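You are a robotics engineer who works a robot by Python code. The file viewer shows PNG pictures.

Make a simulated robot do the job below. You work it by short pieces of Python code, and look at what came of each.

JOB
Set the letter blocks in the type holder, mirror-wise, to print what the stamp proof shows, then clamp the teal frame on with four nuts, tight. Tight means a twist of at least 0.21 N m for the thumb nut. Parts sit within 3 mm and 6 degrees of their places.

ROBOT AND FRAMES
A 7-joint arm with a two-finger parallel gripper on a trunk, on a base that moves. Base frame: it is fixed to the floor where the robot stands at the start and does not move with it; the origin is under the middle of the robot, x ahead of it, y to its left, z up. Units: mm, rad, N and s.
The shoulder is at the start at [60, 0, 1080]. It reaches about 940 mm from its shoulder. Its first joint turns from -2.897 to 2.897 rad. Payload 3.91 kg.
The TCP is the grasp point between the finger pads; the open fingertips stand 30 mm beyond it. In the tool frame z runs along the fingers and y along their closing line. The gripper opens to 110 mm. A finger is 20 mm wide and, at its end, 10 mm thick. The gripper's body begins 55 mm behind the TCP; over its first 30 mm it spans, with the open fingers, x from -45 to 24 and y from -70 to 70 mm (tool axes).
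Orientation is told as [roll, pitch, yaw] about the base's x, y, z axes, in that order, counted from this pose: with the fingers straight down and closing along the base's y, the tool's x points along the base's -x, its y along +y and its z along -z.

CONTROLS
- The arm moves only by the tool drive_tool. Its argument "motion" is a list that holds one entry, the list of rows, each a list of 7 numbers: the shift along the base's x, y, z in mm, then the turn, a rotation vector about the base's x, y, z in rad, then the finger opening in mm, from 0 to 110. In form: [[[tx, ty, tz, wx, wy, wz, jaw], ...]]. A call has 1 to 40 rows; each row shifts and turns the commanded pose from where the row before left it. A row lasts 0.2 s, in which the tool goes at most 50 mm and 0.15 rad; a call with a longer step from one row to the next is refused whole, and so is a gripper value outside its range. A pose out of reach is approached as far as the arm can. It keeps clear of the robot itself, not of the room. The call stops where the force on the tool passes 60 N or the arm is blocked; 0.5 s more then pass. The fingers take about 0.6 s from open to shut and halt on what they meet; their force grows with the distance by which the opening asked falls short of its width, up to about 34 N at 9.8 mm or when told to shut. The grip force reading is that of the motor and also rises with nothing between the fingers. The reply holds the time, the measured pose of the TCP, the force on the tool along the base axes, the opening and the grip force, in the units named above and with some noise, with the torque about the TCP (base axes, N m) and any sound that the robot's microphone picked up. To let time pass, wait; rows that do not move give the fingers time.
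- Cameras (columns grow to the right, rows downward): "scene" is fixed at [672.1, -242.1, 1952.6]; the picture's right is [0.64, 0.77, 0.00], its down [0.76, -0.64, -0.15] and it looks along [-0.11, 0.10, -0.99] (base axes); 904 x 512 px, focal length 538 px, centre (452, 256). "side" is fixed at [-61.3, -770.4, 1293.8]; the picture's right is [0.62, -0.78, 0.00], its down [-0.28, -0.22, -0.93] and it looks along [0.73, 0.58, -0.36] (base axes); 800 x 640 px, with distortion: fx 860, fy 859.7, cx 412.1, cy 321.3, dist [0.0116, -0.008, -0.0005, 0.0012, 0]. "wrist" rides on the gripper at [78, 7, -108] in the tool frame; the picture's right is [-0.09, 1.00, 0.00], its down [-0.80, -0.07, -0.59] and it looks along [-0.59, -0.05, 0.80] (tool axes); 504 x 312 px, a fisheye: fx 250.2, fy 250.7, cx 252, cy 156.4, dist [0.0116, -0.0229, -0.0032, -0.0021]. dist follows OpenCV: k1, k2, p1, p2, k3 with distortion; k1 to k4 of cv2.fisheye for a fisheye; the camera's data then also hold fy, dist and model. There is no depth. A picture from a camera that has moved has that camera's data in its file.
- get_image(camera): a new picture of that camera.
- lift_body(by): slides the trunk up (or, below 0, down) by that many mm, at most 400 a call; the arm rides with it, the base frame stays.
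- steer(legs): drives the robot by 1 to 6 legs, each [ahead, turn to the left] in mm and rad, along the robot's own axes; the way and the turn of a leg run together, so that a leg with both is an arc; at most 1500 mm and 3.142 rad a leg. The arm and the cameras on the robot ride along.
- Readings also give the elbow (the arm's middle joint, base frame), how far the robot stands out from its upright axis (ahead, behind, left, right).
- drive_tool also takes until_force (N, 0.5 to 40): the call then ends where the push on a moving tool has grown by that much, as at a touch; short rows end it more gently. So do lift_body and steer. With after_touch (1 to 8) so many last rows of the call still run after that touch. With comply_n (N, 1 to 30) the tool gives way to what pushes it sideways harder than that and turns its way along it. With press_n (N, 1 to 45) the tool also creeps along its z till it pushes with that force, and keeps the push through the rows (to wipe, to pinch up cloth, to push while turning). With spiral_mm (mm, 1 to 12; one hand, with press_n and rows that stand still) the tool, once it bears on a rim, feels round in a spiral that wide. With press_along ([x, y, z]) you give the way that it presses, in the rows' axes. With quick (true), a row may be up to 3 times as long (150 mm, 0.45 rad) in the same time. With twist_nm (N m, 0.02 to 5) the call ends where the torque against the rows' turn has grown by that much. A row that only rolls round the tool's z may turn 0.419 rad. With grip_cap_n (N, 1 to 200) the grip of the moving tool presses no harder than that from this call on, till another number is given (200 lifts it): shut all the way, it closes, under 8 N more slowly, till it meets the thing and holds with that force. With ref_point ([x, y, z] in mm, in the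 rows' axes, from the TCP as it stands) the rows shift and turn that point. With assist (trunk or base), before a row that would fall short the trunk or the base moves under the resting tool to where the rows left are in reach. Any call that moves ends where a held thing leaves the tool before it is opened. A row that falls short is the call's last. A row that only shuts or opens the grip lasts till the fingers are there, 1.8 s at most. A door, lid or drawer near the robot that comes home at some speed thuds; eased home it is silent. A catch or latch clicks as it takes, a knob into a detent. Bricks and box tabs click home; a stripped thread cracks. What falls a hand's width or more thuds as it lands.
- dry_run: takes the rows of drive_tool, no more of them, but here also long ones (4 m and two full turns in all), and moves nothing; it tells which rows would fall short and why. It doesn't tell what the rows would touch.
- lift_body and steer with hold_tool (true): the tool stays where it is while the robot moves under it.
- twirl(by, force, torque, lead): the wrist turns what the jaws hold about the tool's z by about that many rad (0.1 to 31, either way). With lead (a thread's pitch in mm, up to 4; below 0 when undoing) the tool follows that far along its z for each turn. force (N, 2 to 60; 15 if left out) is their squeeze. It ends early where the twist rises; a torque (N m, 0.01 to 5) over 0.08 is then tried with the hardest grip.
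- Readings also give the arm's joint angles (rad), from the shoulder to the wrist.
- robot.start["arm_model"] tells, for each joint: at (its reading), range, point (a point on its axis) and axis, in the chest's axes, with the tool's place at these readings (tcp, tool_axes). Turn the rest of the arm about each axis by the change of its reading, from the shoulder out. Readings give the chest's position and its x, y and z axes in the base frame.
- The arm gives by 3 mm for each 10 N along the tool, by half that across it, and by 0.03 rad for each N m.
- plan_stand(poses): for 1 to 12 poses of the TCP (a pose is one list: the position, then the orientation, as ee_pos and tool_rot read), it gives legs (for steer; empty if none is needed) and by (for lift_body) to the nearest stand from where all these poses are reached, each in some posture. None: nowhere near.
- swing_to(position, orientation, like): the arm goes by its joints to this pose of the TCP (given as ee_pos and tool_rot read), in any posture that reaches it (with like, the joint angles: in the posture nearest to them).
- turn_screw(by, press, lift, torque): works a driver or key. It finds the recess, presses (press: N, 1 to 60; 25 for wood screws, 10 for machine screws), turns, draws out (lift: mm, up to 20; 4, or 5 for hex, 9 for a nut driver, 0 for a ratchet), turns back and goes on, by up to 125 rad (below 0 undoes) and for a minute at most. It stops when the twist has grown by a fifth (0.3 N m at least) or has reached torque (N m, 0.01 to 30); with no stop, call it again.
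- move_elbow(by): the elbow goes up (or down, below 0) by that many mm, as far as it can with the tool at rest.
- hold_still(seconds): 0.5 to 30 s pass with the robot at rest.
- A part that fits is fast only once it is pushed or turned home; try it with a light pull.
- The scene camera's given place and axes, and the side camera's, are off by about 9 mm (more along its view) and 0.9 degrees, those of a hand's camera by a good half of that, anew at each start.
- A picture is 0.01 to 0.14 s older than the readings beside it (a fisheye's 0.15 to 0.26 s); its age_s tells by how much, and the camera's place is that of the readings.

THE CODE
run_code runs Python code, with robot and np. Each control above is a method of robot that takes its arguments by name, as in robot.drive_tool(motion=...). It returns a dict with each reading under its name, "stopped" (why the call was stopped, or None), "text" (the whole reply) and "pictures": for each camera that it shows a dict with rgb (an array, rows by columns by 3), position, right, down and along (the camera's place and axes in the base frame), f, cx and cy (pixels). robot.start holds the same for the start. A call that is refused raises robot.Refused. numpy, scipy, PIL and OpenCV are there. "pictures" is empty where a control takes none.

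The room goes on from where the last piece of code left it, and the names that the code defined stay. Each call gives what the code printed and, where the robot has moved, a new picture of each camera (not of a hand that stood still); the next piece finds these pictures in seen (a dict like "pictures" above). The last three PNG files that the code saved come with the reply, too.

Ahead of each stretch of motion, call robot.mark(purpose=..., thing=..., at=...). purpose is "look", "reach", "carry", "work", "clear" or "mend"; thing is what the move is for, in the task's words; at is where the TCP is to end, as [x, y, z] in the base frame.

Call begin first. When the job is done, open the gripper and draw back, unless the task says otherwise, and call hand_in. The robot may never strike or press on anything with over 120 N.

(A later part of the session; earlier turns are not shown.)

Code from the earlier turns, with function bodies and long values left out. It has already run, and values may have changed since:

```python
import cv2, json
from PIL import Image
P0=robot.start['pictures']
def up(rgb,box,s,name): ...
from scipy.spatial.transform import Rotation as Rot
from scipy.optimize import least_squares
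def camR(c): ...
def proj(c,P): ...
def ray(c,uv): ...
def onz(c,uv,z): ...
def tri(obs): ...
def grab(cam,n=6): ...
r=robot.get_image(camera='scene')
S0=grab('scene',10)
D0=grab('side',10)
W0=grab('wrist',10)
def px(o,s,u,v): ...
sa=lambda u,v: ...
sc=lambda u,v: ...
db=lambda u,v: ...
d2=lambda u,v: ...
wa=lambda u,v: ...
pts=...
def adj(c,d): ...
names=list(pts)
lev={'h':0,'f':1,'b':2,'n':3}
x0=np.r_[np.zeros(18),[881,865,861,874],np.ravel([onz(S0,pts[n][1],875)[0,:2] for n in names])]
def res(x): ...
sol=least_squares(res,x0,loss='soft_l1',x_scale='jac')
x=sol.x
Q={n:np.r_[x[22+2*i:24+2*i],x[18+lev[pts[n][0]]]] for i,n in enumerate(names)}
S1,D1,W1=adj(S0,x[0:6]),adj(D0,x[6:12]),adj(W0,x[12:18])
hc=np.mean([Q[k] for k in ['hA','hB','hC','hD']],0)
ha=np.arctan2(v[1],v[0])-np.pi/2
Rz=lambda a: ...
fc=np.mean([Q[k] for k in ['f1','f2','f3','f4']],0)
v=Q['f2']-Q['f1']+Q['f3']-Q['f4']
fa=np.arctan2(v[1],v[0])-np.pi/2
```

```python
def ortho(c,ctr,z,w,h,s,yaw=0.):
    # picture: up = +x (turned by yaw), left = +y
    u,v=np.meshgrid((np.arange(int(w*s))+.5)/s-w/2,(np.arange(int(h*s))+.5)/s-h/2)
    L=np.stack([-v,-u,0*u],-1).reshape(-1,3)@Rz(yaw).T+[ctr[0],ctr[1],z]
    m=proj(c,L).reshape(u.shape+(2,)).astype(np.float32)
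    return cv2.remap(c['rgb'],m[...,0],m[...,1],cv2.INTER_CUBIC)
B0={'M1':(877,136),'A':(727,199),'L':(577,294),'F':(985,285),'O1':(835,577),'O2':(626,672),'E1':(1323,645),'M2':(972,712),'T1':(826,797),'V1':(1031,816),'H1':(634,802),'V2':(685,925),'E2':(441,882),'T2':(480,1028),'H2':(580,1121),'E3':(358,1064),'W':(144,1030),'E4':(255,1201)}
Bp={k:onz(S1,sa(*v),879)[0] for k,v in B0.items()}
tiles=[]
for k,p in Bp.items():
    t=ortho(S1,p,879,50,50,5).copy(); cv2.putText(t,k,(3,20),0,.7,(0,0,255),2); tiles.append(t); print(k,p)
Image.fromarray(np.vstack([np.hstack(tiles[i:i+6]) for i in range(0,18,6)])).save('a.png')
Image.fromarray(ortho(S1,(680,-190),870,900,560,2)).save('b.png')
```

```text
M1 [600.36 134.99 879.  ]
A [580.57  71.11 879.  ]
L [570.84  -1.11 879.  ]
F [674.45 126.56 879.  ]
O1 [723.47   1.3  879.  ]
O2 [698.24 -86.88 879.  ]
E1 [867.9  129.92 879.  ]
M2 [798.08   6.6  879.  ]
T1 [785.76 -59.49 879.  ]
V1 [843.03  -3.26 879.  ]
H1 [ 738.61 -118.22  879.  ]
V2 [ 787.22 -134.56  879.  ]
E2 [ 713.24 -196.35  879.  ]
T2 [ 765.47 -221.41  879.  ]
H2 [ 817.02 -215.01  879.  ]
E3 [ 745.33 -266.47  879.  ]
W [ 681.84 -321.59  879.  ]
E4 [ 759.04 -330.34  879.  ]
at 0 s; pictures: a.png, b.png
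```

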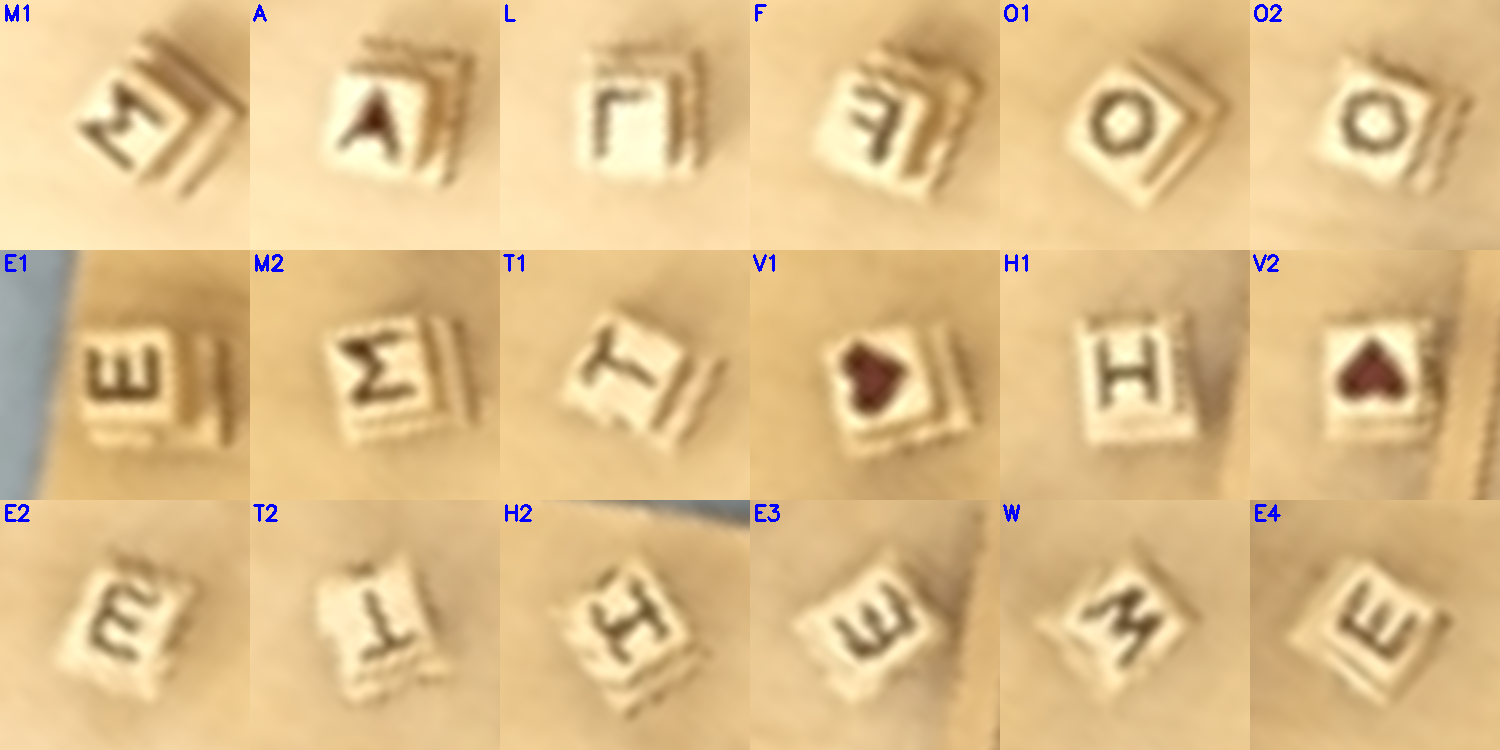

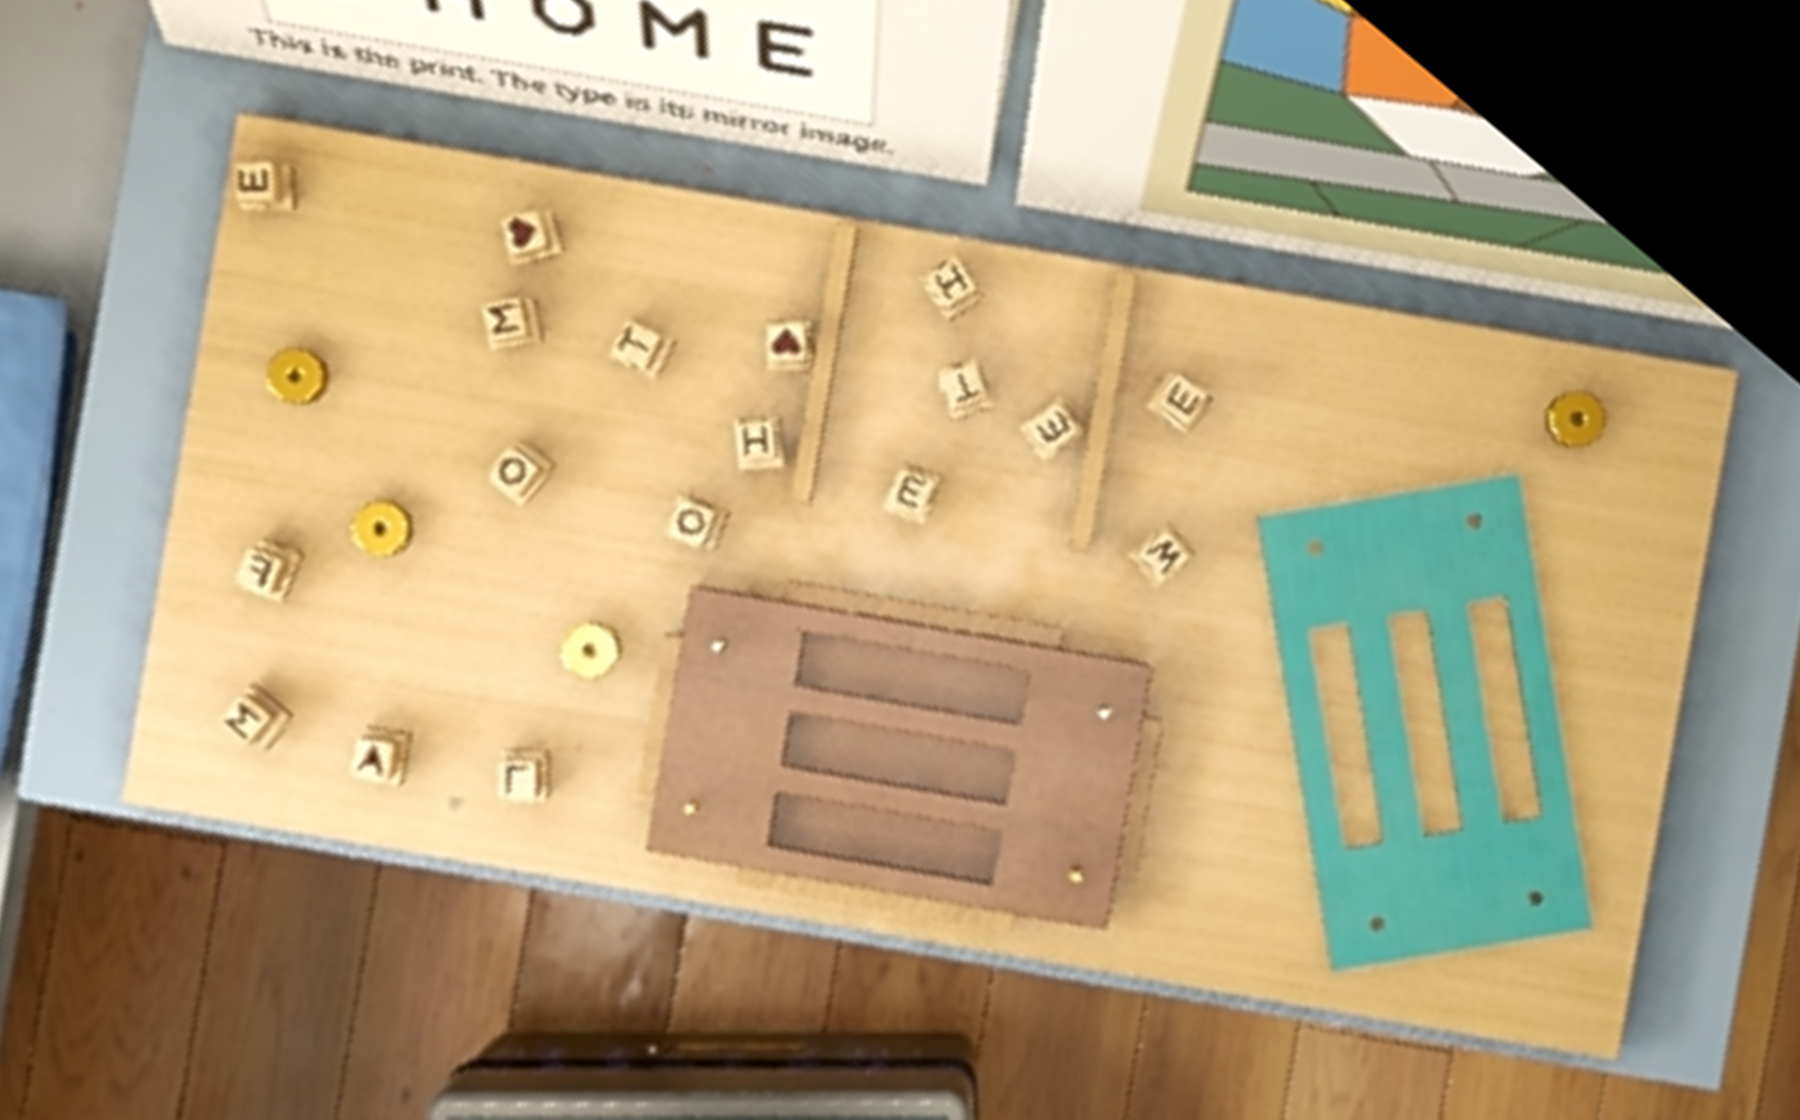

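```python
import time
pp=[robot.get_image(camera='wrist')['pictures']['wrist'] for i in range(6)]
print(np.array([np.r_[p['position'],p['along']*1000] for p in pp]))
DIM=dict(fx=25.,fy=21.,fh=7.,bx=17.5,by=17.5,bh=22.,lh=2.,h=5.6,w=4.,st=2.)
def strokes(ch,h,w):
    if ch=='H': return [[(-h,w),(h,w)],[(-h,-w),(h,-w)],[(0,-w),(0,w)]]
    if ch=='O': return [[(h,.4*w),(.5*h,1.1*w),(-.5*h,1.1*w),(-h,.4*w),(-h,-.4*w),(-.5*h,-1.1*w),(.5*h,-1.1*w),(h,-.4*w),(h,.4*w)]]
    if ch=='M': return [[(-h,1.15*w),(h,1.15*w),(-.1*h,0),(h,-1.15*w),(-h,-1.15*w)]]
    if ch=='E': return [[(h,w),(h,-w),(-h,-w),(-h,w)],[(0,-w),(0,.5*w)]]
    if ch=='F': return [[(h,w),(h,-w),(-h,-w)],[(0,-w),(0,.5*w)]]
    if ch=='L': return [[(h,-w),(-h,-w),(-h,w)]]
    if ch=='A': return [[(-h,1.1*w),(h,0),(-h,-1.1*w)],[(-.3*h,.7*w),(-.3*h,-.7*w)]]
    if ch=='T': return [[(h,1.1*w),(h,-1.1*w)],[(h,0),(-h,0)]]
    if ch=='W': return [[(h,1.3*w),(-h,.65*w),(.3*h,0),(-h,-.65*w),(h,-1.3*w)]]
def letterpolys(ch,D):
    h,w,st=D['h'],D['w'],D['st']
    if ch=='V':
        half=[(-1.2*h,0),(.2*h,1.5*w),(.65*h,1.55*w),(1.05*h,1.15*w),(1.1*h,.6*w),(.75*h,0)]
        return [np.array(half+[(a,-b) for a,b in half[-2:0:-1]])]
    out=[]
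    for s in strokes(ch,h,w):
        for a,b in zip(s[:-1],s[1:]):
            a=np.array(a,float);b=np.array(b,float);d=(b-a)/np.linalg.norm(b-a);n=np.array([-d[1],d[0]]);r=st/2
            out.append(np.array([a+n*r,a-d*r*.8+n*r*.5,a-d*r*.8-n*r*.5,a-n*r,b-n*r,b+d*r*.8-n*r*.5,b+d*r*.8+n*r*.5,b+n*r]))
    return out
def boxfaces(hx,hy,z0,z1):
    F=[]
    for n,(a,b) in [((1,0,0),((hx,-hy),(hx,hy))),((-1,0,0),((-hx,-hy),(-hx,hy))),((0,1,0),((-hx,hy),(hx,hy))),((0,-1,0),((-hx,-hy),(hx,-hy)))]:
        F.append((np.array(n,float),np.array([[*a,z0],[*b,z0],[*b,z1],[*a,z1]],float)))
    F.append((np.array([0,0,1.]),np.array([[hx,hy,z1],[-hx,hy,z1],[-hx,-hy,z1],[hx,-hy,z1]],float)))
    return F
def blockpolys(c,ch,p,Rm,D=DIM):
    out=[];lab=1
    for F in (boxfaces(D['fx']/2,D['fy']/2,0,D['fh']),boxfaces(D['bx']/2,D['by']/2,D['fh'],D['bh'])):
        for n,V in F:
            Vw=V@Rm.T+p
            if (Rm@n)@(c['position']-Vw[0])>0: out.append((lab,Vw))
            lab+=1
    for L in letterpolys(ch,D):
        for z in (0,.33,.66,1):
            out.append((11 if z<1 else 12,np.c_[L,np.full(len(L),D['bh']+z*D['lh'])]@Rm.T+p))
    out.sort(key=lambda t:t[0]); return out
def raster(c,polys,box,ss=6):
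    x0,y0,x1,y1=box; im=np.zeros(((y1-y0)*ss,(x1-x0)*ss),np.uint8)
    allp=proj(c,np.vstack([V for l,V in polys])); i=0
    for l,V in polys:
        q=(allp[i:i+len(V)]-[x0,y0]+.5)*ss-.5; i+=len(V)
        cv2.fillPoly(im,[np.round(q*16).astype(np.int32)],int(l),cv2.LINE_8,4)
    return im
class Patch:
    def __init__(s,c,polys,pad=2,sig=.55,maskf=None,ss=6):
        q=proj(c,np.vstack([V for l,V in polys])); H,Wd=c['rgb'].shape[:2]
        s.box=(max(0,int(q[:,0].min())-pad-3),max(0,int(q[:,1].min())-pad-3),min(Wd,int(q[:,0].max())+pad+4),min(H,int(q[:,1].max())+pad+4))
        x0,y0,x1,y1=s.box; s.img=c['rgb'][y0:y1,x0:x1].astype(float); s.sig=sig; s.ss=ss
        m=cv2.resize((raster(c,polys,s.box,ss)>0).astype(np.float32),(x1-x0,y1-y0),interpolation=cv2.INTER_AREA)>.3
        s.m=cv2.dilate(m.astype(np.uint8),cv2.getStructuringElement(cv2.MORPH_ELLIPSE,(2*pad+1,2*pad+1)))>0
        if maskf is not None: s.m&=maskf(s.img)
        yy,xx=np.mgrid[0:y1-y0,0:x1-x0]; s.xx=(xx/(x1-x0)-.5)[s.m]; s.yy=(yy/(y1-y0)-.5)[s.m]
    def res(s,c,polys,full=False):
        im=raster(c,polys,s.box,s.ss); h,w=s.m.shape; cols=[]
        for l in [0]+sorted({l for l,V in polys}):
            a=cv2.GaussianBlur(cv2.resize((im==l).astype(np.float32),(w,h),interpolation=cv2.INTER_AREA),(0,0),s.sig)[s.m]; cols.append(a)
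            if l==0: cols+=[a*s.xx,a*s.yy,a*s.xx*s.yy]
        A=np.array(cols,float).T; Y=s.img[s.m]; mu=Y.mean(0)
        co=np.linalg.solve(A.T@A+.02*np.eye(A.shape[1]),A.T@(Y-mu)); F=A@co+mu
        if full:
            o=s.img*0; o[s.m]=F; return np.hstack([s.img,o]).clip(0,255).astype(np.uint8)
        return (F-Y).ravel()
def gn(f,x,steps,it=8,cs=15.):
    x=np.array(x,float); steps=np.array(steps,float); r=f(x); cost=lambda r:np.sum(2*cs*cs*(np.sqrt(1+(r/cs)**2)-1))
    for k in range(it):
        J=np.array([(f(x+np.eye(len(x))[i]*steps[i])-f(x-np.eye(len(x))[i]*steps[i]))/2 for i in range(len(x))]).T
        w=1/np.sqrt(1+(r/cs)**2); d=-np.linalg.solve((J.T*w)@J+1e-6*np.eye(len(x)),(J.T*w)@r)*steps
        best=None
        for a in (2,1,.4):
            r2=f(x+a*d)
            if cost(r2)<cost(r) and (best is None or cost(r2)<best[0]): best=(cost(r2),a,r2)
        if best is None: break
        x=x+best[1]*d; r=best[2]
        if np.abs(best[1]*d/steps).max()<.05: break
    return x,np.sqrt(cost(r)/len(r))
TH={'M1':47,'M2':100,'T1':60,'T2':195,'V1':103,'V2':180,'H1':93,'H2':-55,'E1':-87,'E2':158,'E3':-50,'E4':-125,'W':135,'O1':45,'O2':65,'A':-10,'L':180,'F':-22}
ZB=855.5
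def fitblock(k,cams,x,D=DIM,maskf=None,freez=True):
    x=np.array(x,float)
    for rep in range(2):
        ps=[Patch(c,blockpolys(c,k[0],x[:3],Rz(x[3]),D),maskf=maskf) for c in cams]
        if freez:
            f=lambda y:np.concatenate([p.res(c,blockpolys(c,k[0],y[:3],Rz(y[3]),D)) for p,c in zip(ps,cams)])
            x,e=gn(f,x,[.3,.3,.3,.03])
        else:
            f=lambda y:np.concatenate([p.res(c,blockpolys(c,k[0],np.r_[y[:2],x[2]],Rz(y[2]),D)) for p,c in zip(ps,cams)])
            y,e=gn(f,x[[0,1,3]],[.3,.3,.03]); x[[0,1,3]]=y
    return x,e,[p.res(c,blockpolys(c,k[0],x[:3],Rz(x[3]),D),True) for p,c in zip(ps,cams)]
def sheet(ims,name,n=4,h=180):
    ims=[cv2.resize(i,(2*h,h),interpolation=cv2.INTER_CUBIC) for i in ims]
    while len(ims)%n: ims.append(ims[0]*0)
    Image.fromarray(np.vstack([np.hstack(ims[i:i+n]) for i in range(0,len(ims),n)])).save(name)
t=time.time(); BK={}; ims=[]
for k in TH:
    best=None
    for d in ([0,90] if k[0]=='O' else [0]):
        o=fitblock(k,[S1,D1],[*Bp[k][:2],ZB,np.radians(TH[k]+d)])
        print(k,o[0]*[1,1,1,57.3],round(o[1],2))
        if best is None or o[1]<best[1]: best=o
    BK[k]=best[0]; ims+=best[2]
sheet(ims,'a.png',6,140); print(time.time()-t)
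```

```text
[[ 332.3  -31.3 1304.2  592.2  -54.6 -803.8]
 [ 332.3  -31.3 1304.2  592.2  -54.6 -803.8]
 [ 332.3  -31.3 1304.2  592.2  -54.6 -803.8]
 [ 332.3  -31.3 1304.2  592.2  -54.6 -803.8]
 [ 332.3  -31.3 1304.2  592.2  -54.6 -803.8]
 [ 332.3  -31.3 1304.2  592.2  -54.6 -803.8]]
M1 [600.54 134.11 857.05  49.99] 19.94
M2 [798.97   5.53 856.3  100.63] 17.11
T1 [786.76 -59.61 856.62  61.93] 18.88
T2 [ 765.46 -222.12  856.95  200.64] 18.81
V1 [842.65  -3.85 856.15 105.61] 19.85
V2 [ 787.55 -133.75  857.09  180.81] 20.29
H1 [ 738.47 -118.37  858.48   94.07] 23.27
H2 [ 817.02 -215.01  855.5   -55.  ] 22.45
E1 [867.92 129.85 855.89 -88.99] 15.26
E2 [ 713.77 -195.93  856.78  155.81] 17.92
E3 [ 745.4  -266.5   857.46  -56.47] 23.15
E4 [ 759.4  -330.21  856.99 -126.71] 17.86
W [ 681.91 -321.18  856.93  130.42] 18.78
O1 [724.13   1.45 857.09  48.96] 18.12
O1 [723.92   0.99 856.4  139.41] 18.26
O2 [698.49 -87.   857.98  64.9 ] 18.06
O2 [698.4  -87.06 858.15 155.33] 18.7
A [580.94  71.02 857.06 -11.26] 17.66
L [570.4   -0.9  857.89 178.38] 17.87
F [674.73 127.55 856.79 -23.64] 17.0
7.423007965087891
at 0 s; pictures: a.png
```

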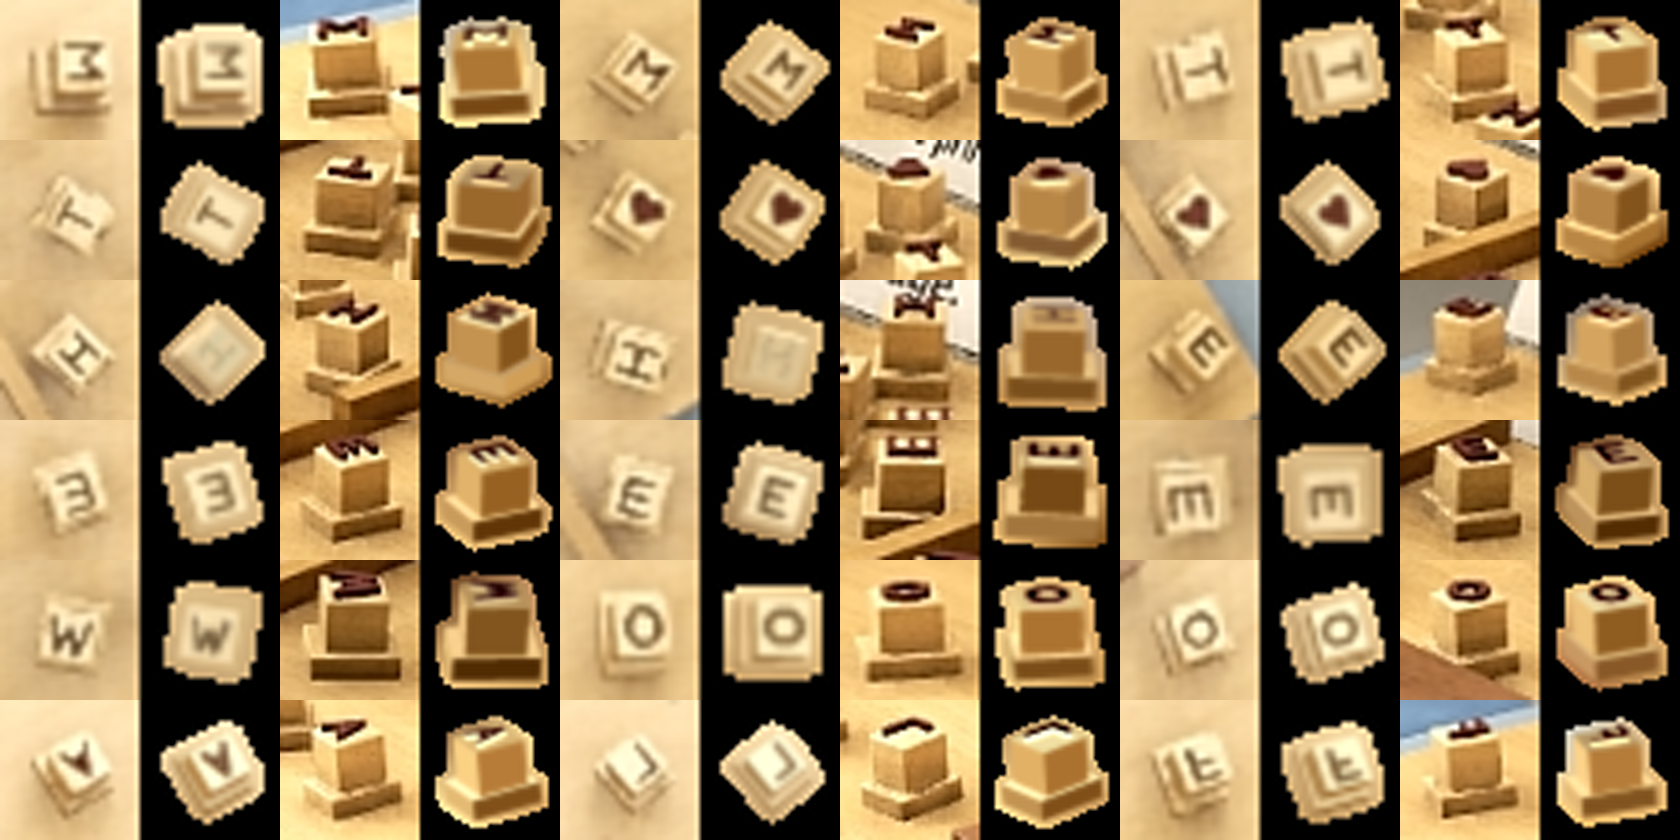

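```python
keys=['fx','fy','fh','bx','by','bh','lh','h','w','st']
def fitdims(items,D,keys=keys,maskf=None):
    ps=[Patch(c,blockpolys(c,ch,p,Rm,D),maskf=maskf) for c,ch,p,Rm in items]
    def f(y):
        D2=dict(D,**dict(zip(keys,y)))
        return np.concatenate([pa.res(c,blockpolys(c,ch,p,Rm,D2)) for pa,(c,ch,p,Rm) in zip(ps,items)])
    y,e=gn(f,[D[k] for k in keys],[.3]*len(keys),it=4); return dict(D,**dict(zip(keys,y))),e
good=['M1','M2','E2','W','O1','E4','T1','T2','E1']
DIM.update(w=4.8)
for rep in range(4):
    D,e=fitdims([(c,k[0],BK[k][:3],Rz(BK[k][3])) for k in good for c in (S1,D1)],DIM); DIM.update(D)
    for k in good: BK[k]=fitblock(k,[S1,D1],BK[k])[0]
    print({k:round(float(v),2) for k,v in DIM.items()},e)
ims=[]
for k in TH:
    best=None
    for d in ([0,90] if k[0] in 'OH' else [0]):
        o=fitblock(k,[S1,D1],BK[k]+[0,0,0,np.radians(d)])
        print(k,o[0]*[1,1,1,57.3],round(o[1],2))
        if best is None or o[1]<best[1]: best=o
    BK[k]=best[0]; ims+=best[2]
sheet(ims,'a.png',6,140)
```

```text
{'fx': 26.3, 'fy': 21.77, 'fh': 6.97, 'bx': 17.79, 'by': 17.4, 'bh': 23.73, 'lh': 1.62, 'h': 5.6, 'w': 4.66, 'st': 2.95} 15.784021195862719
{'fx': 26.3, 'fy': 21.77, 'fh': 6.97, 'bx': 17.79, 'by': 17.4, 'bh': 23.73, 'lh': 1.62, 'h': 5.6, 'w': 4.66, 'st': 2.95} 15.629124463955089
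{'fx': 26.3, 'fy': 21.77, 'fh': 6.97, 'bx': 17.79, 'by': 17.4, 'bh': 23.73, 'lh': 1.62, 'h': 5.6, 'w': 4.66, 'st': 2.95} 15.629124463955089
{'fx': 26.3, 'fy': 21.77, 'fh': 6.97, 'bx': 17.79, 'by': 17.4, 'bh': 23.73, 'lh': 1.62, 'h': 5.6, 'w': 4.66, 'st': 2.95} 15.629124463955089
M1 [600.62 134.43 856.86  49.51] 17.05
M2 [798.7    5.57 856.36  98.02] 13.51
T1 [786.53 -59.46 856.35  61.59] 16.08
T2 [ 765.27 -222.18  857.04  200.12] 16.6
V1 [842.19  -4.2  856.25 106.51] 18.65
V2 [ 787.55 -133.75  857.09  180.81] 19.15
H1 [ 738.78 -117.84  856.98   94.75] 23.34
H1 [ 737.56 -119.21  857.56  185.39] 19.48
H2 [ 816.64 -215.15  856.18  -54.79] 21.25
H2 [ 816.86 -215.55  856.47   30.42] 18.05
E1 [867.85 129.79 855.9  -88.83] 14.0
E2 [ 713.38 -195.73  856.73  156.92] 15.8
E3 [ 745.4  -265.79  857.    -53.75] 21.29
E4 [ 759.08 -330.06  856.93 -125.63] 15.72
W [ 682.16 -321.02  856.95  129.81] 16.26
O1 [723.78   1.28 857.11  50.12] 14.82
O1 [723.65   1.07 856.88 142.04] 14.06
O2 [698.35 -86.77 856.96  66.93] 15.63
O2 [698.22 -87.04 857.06 157.32] 16.38
A [580.77  70.89 856.86 -10.28] 15.1
L [570.55  -0.97 857.39 178.76] 13.81
F [674.42 127.46 856.57 -22.79] 15.04
at 0 s; pictures: a.png
```

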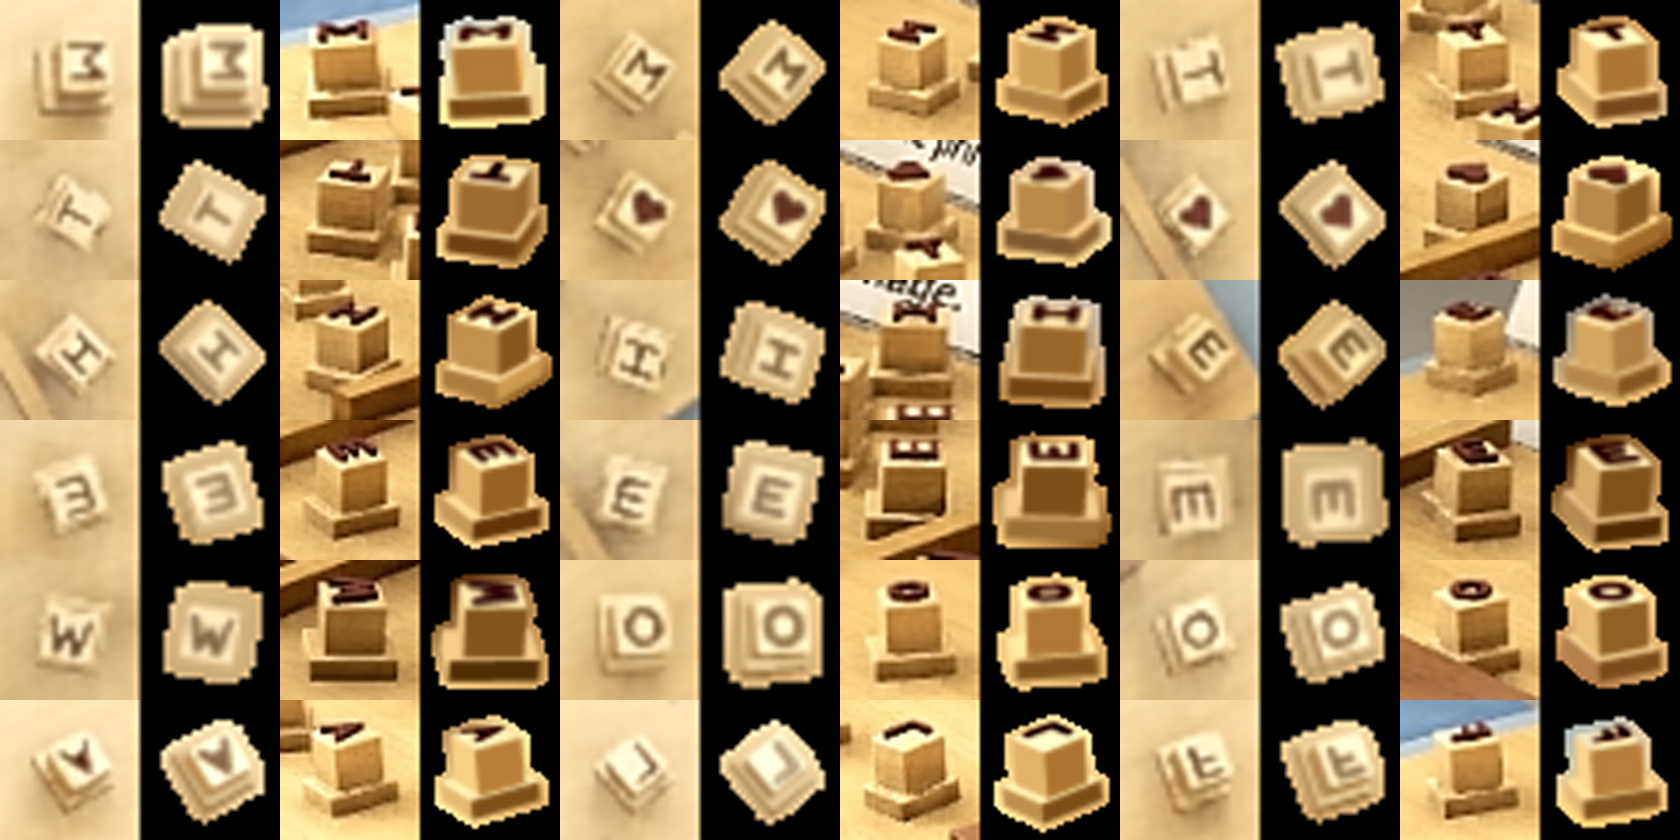

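```python
ims=[]
for k in ['H1','H2','O1','O2']:
    for d in (0,90):
        x_=BK[k]+[0,0,0,np.radians(d)]
        for c in (S1,D1):
            pl=blockpolys(c,k[0],x_[:3],Rz(x_[3])); ims.append(Patch(c,pl).res(c,pl,True))
    print(k,np.degrees(BK[k][3]))
sheet(ims,'a.png',4,230)
print(strokes('H',5.6,4.6))
```

```text
H1 185.3744535649831
H2 30.41541171264033
O1 142.03277821888742
O2 66.9213673161551
[[(-5.6, 4.6), (5.6, 4.6)], [(-5.6, -4.6), (5.6, -4.6)], [(0, -4.6), (0, 4.6)]]
at 0 s; pictures: a.png
```

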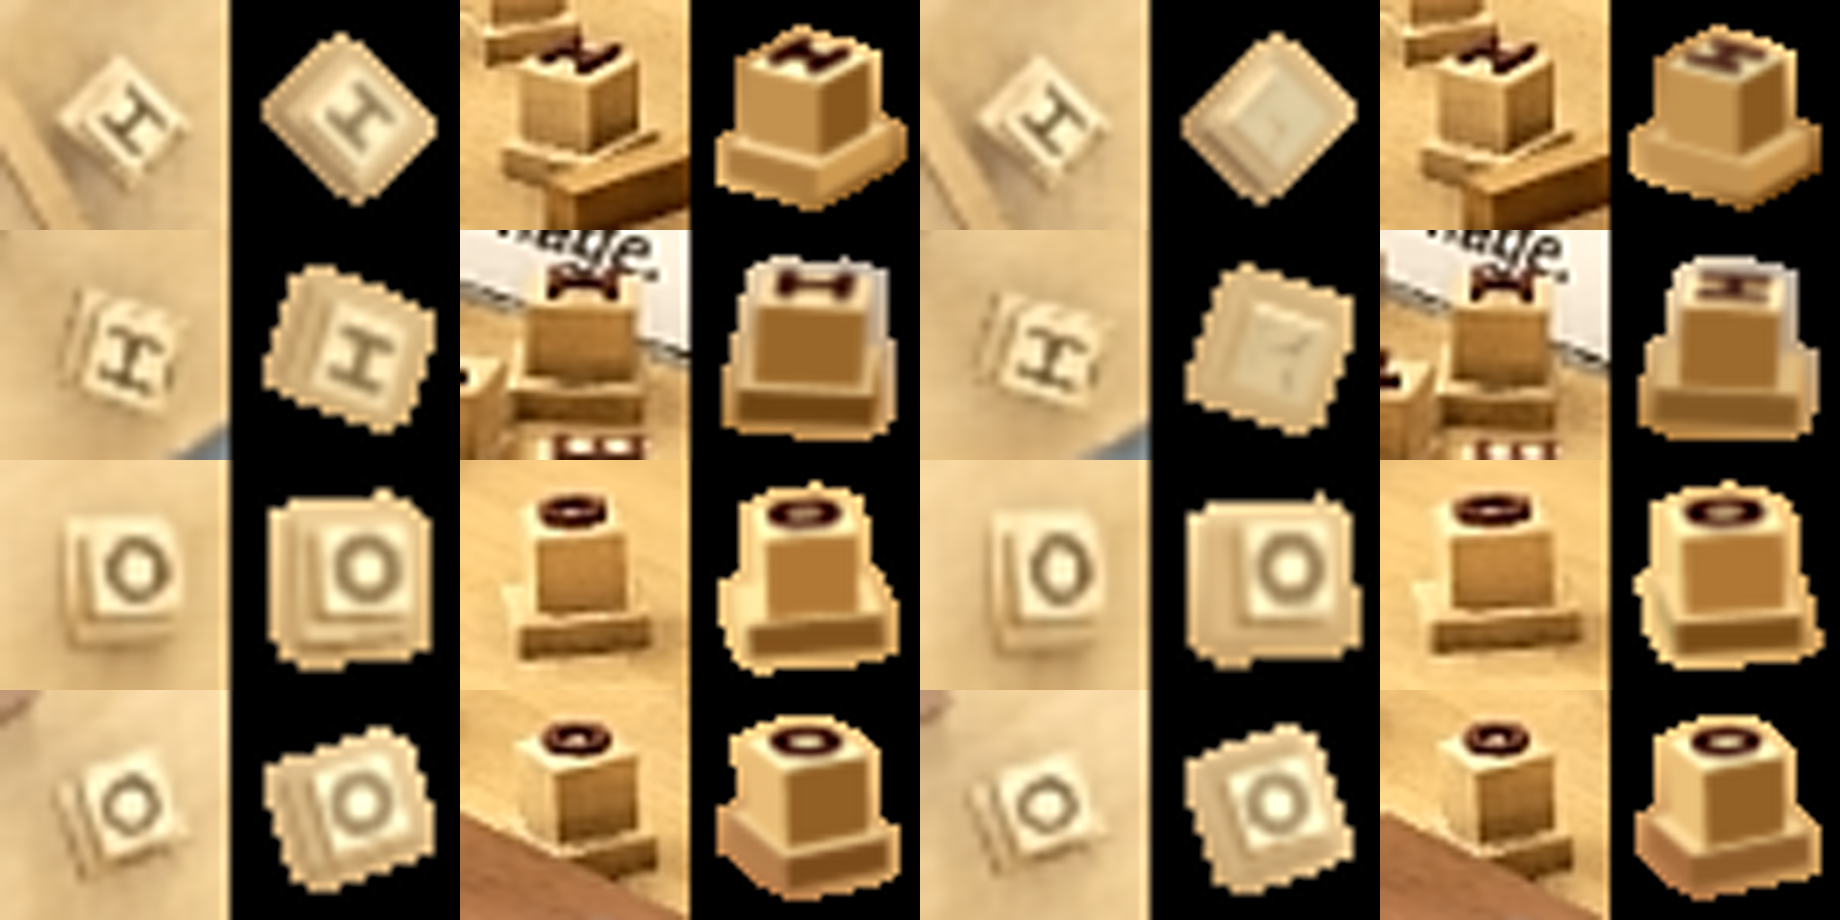

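```python
def overlay(c,polys,s=14,pad=6):
    q=proj(c,np.vstack([V for l,V in polys])); x0,y0=np.maximum(q.min(0).astype(int)-pad,0); x1,y1=q.max(0).astype(int)+pad
    im=cv2.resize(c['rgb'][y0:y1,x0:x1],None,fx=s,fy=s,interpolation=cv2.INTER_CUBIC); raw=im.copy()
    for l,V in polys:
        if l==11: continue
        cv2.polylines(im,[np.round((proj(c,V)-[x0,y0]+.5)*s).astype(np.int32)],True,(0,0,255) if l<11 else (0,200,0),1)
    return np.hstack([raw,im])
ims=[]
for k in ['H1','H2']:
    for c in (S1,D1):
        x_=BK[k]; ims.append(overlay(c,blockpolys(c,k[0],x_[:3],Rz(x_[3]))))
sheet(ims,'a.png',2,450)
Image.fromarray(np.hstack([ortho(S1,BK[k],881,40,40,12) for k in ['H1','H2']])).save('b.png')
```

```text
at 0 s; pictures: a.png, b.png
```

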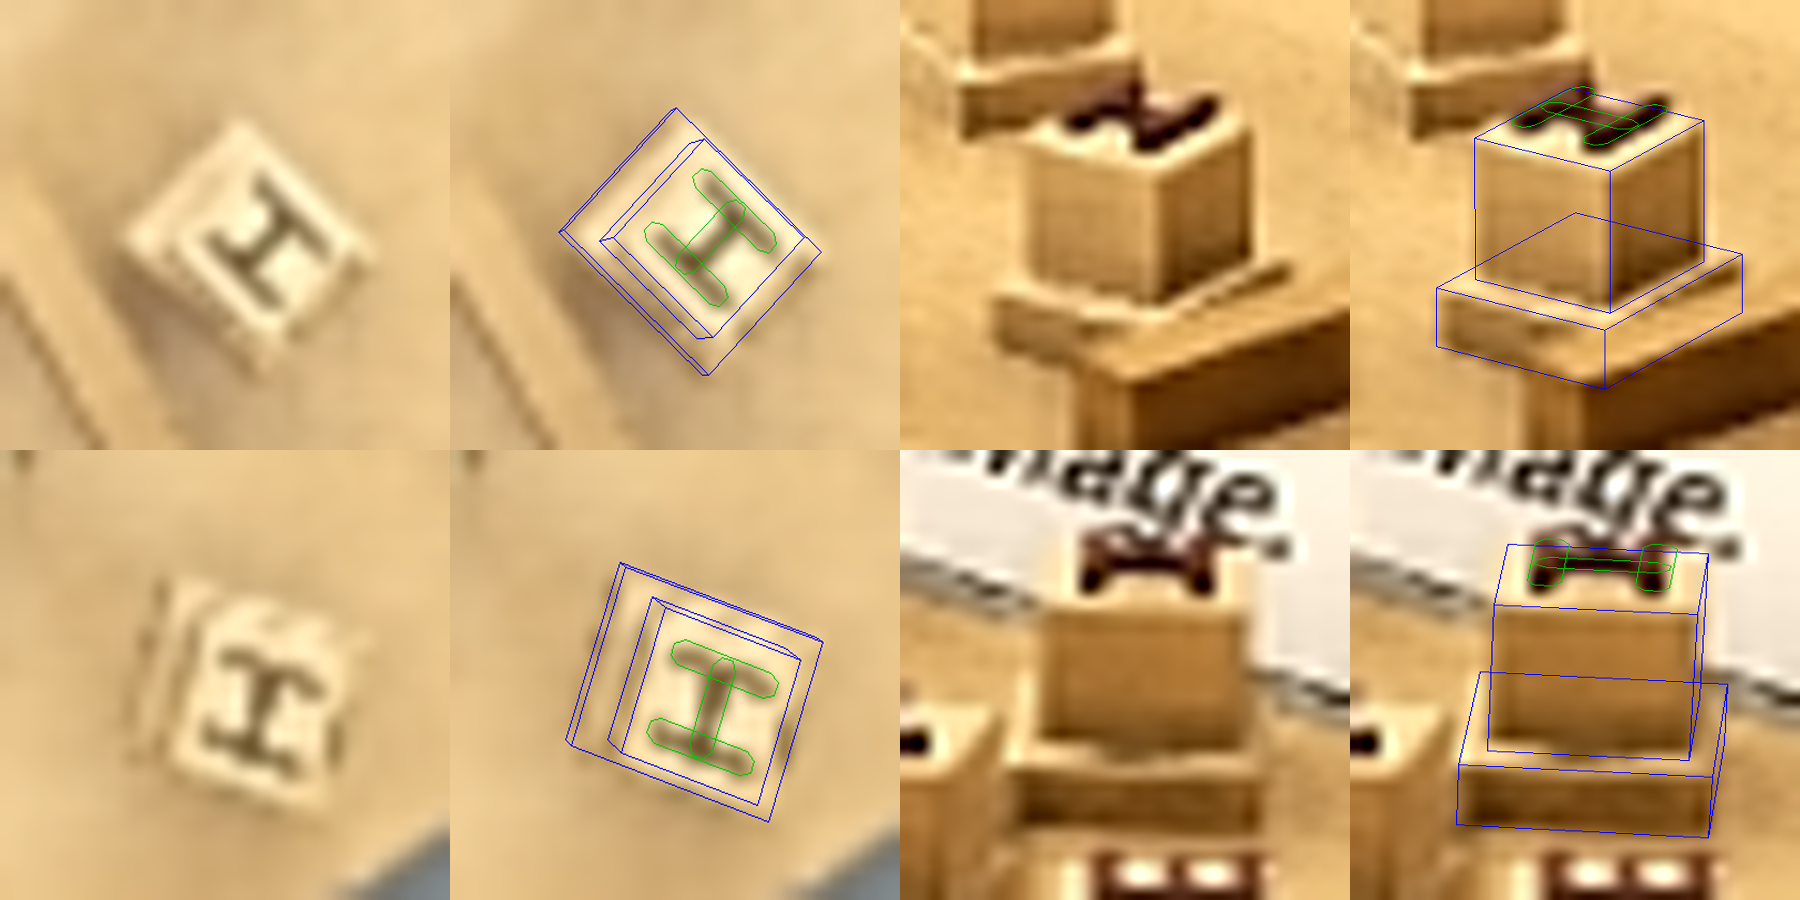

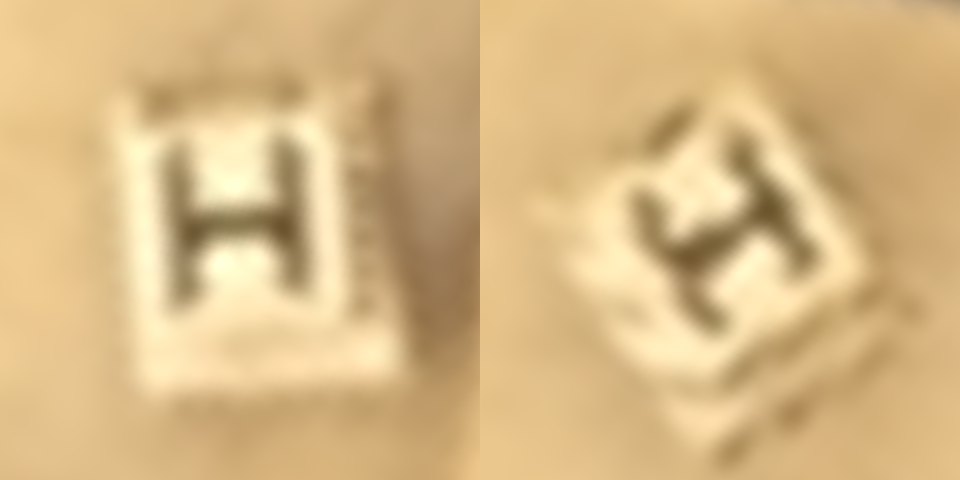

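```python
poses=[[868,130,900,0,0,0.02],[842,-4,900,0,0,.29],[817,-215,900,0,0,2.09],[750,-529,890,0,0,-.5],[598,-454,890,0,0,0.16],[600,134,900,0,0,-.7],[548,-140,915,0,0,1.4],[548,-140,915,0,0,-1.74],[557,-89,915,0,0,0],[750,-529,960,0,0,-.5],[868,130,960,0,0,0.02]]
r=robot.plan_stand(poses=poses); print(r['text'])
for z in (0,150,250,350):
    print(z,onz(S1,[[479,152],[381,228],[292,122]],z))
print('table front',onz(S1,[[235,353],[601,141]],836))
up(S0['rgb'],(230,0,640,280),4,'a.png')
```

```text
legs: [[0.0, -0.464], [335.4, 0.0], [0.0, 0.464]]
by: -200.0
0 [[ 207.55  260.63    0.  ]
 [ 194.51 -203.64    0.  ]
 [-343.12 -202.89    0.  ]]
150 [[ 243.51  222.02  150.  ]
 [ 231.47 -206.43  150.  ]
 [-264.69 -205.74  150.  ]]
250 [[ 267.48  196.29  250.  ]
 [ 256.11 -208.3   250.  ]
 [-212.4  -207.64  250.  ]]
350 [[ 291.45  170.55  350.  ]
 [ 280.76 -210.16  350.  ]
 [-160.11 -209.54  350.  ]]
table front [[ 408.92 -609.68  836.  ]
 [ 558.71  260.22  836.  ]]
at 0 s; pictures: scene, wrist, side, a.png
```

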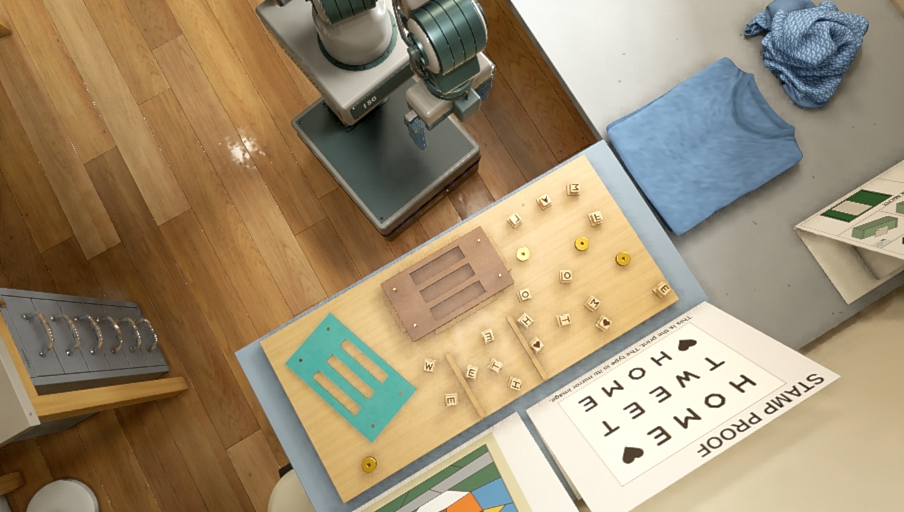

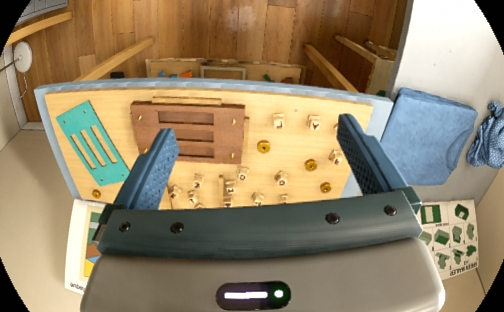

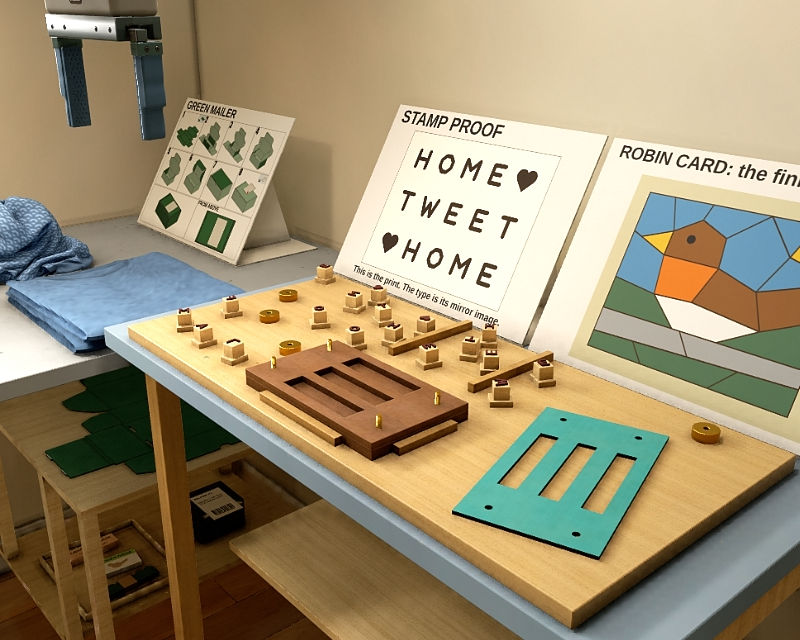

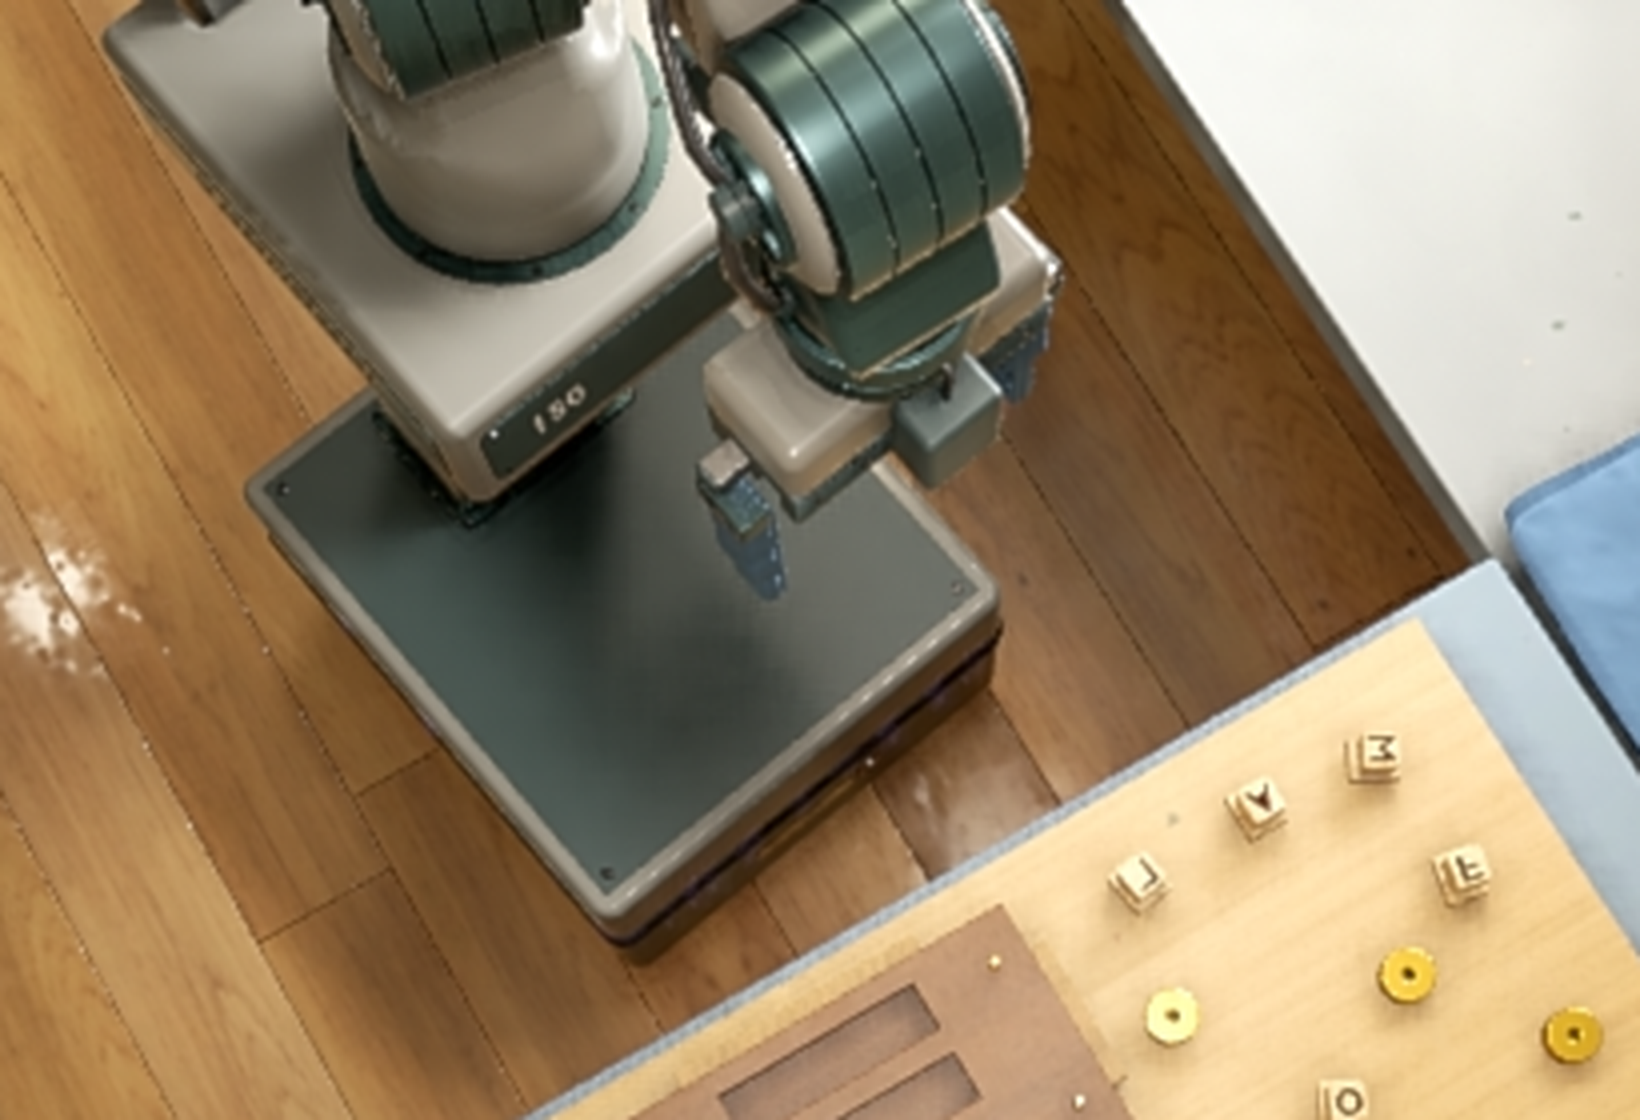

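```python
R0=np.diag([-1.,1,-1])
def Rof(r): return Rot.from_euler('xyz',r['tool_rot']).as_matrix()@R0
LOG=[]
def show(r,tag=''):
    LOG.append((tag,{k:v for k,v in r.items() if k!='pictures'}))
    print(tag,'t',r['clock'],'pos',r['ee_pos'],'rot',np.round(np.degrees(r['tool_rot']),2),'F',r['contact_force'],'T',r['ft_torque'],'gap',r['finger_gap'],'grip',r['grip_force'],'stop',r['stopped'])
    ex=[l for l in r['text'].split('\n') if l.split(':')[0] not in ('clock','ee_pos','tool_rot','contact_force','ft_torque','finger_gap','grip_force','joint angles','elbow','trunk travel left (down, up)','robot x, y, heading','stands out','chest position','chest axes')]
    if ex: print('   ',ex)
robot.mark(purpose='reach',thing='letter block H',at=[738,-119,900])
r=robot.steer(legs=[[100,-0.6],[105,0.43]]); print(r['text'])
W1_=grab('wrist',6); print(W1_['position'], r['pictures'].keys())
```

```text
clock: 3.9
ee_pos: [588.3, -182.4, 1196.7]
tool_rot: [0.0, 0.0, -0.183]
contact_force: [-0.4, 0.9, -0.6]
ft_torque: [0.02, -0.01, -0.02]
finger_gap: 110.0
grip_force: 0.1
joint angles: [0.284, -0.087, 0.164, 1.937, 0.014, 1.292, -0.124]
elbow: [258.7, -78.8, 1463.1]
trunk travel left (down, up): [-525.0, 85.0]
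robot x, y, heading: [189.0, -70.0, -0.18]
stands out: [455.0, 254.0, 258.0, 258.0]
chest position: [191.5, -71.1, 1080.7]
chest axes: [[0.9839, -0.179, -0.0001], [0.179, 0.9839, -0.0001], [0.0001, 0.0001, 1.0]]
[ 512.5 -161.3 1304.3] dict_keys([])
at 4 s; pictures: scene, wrist, side
```

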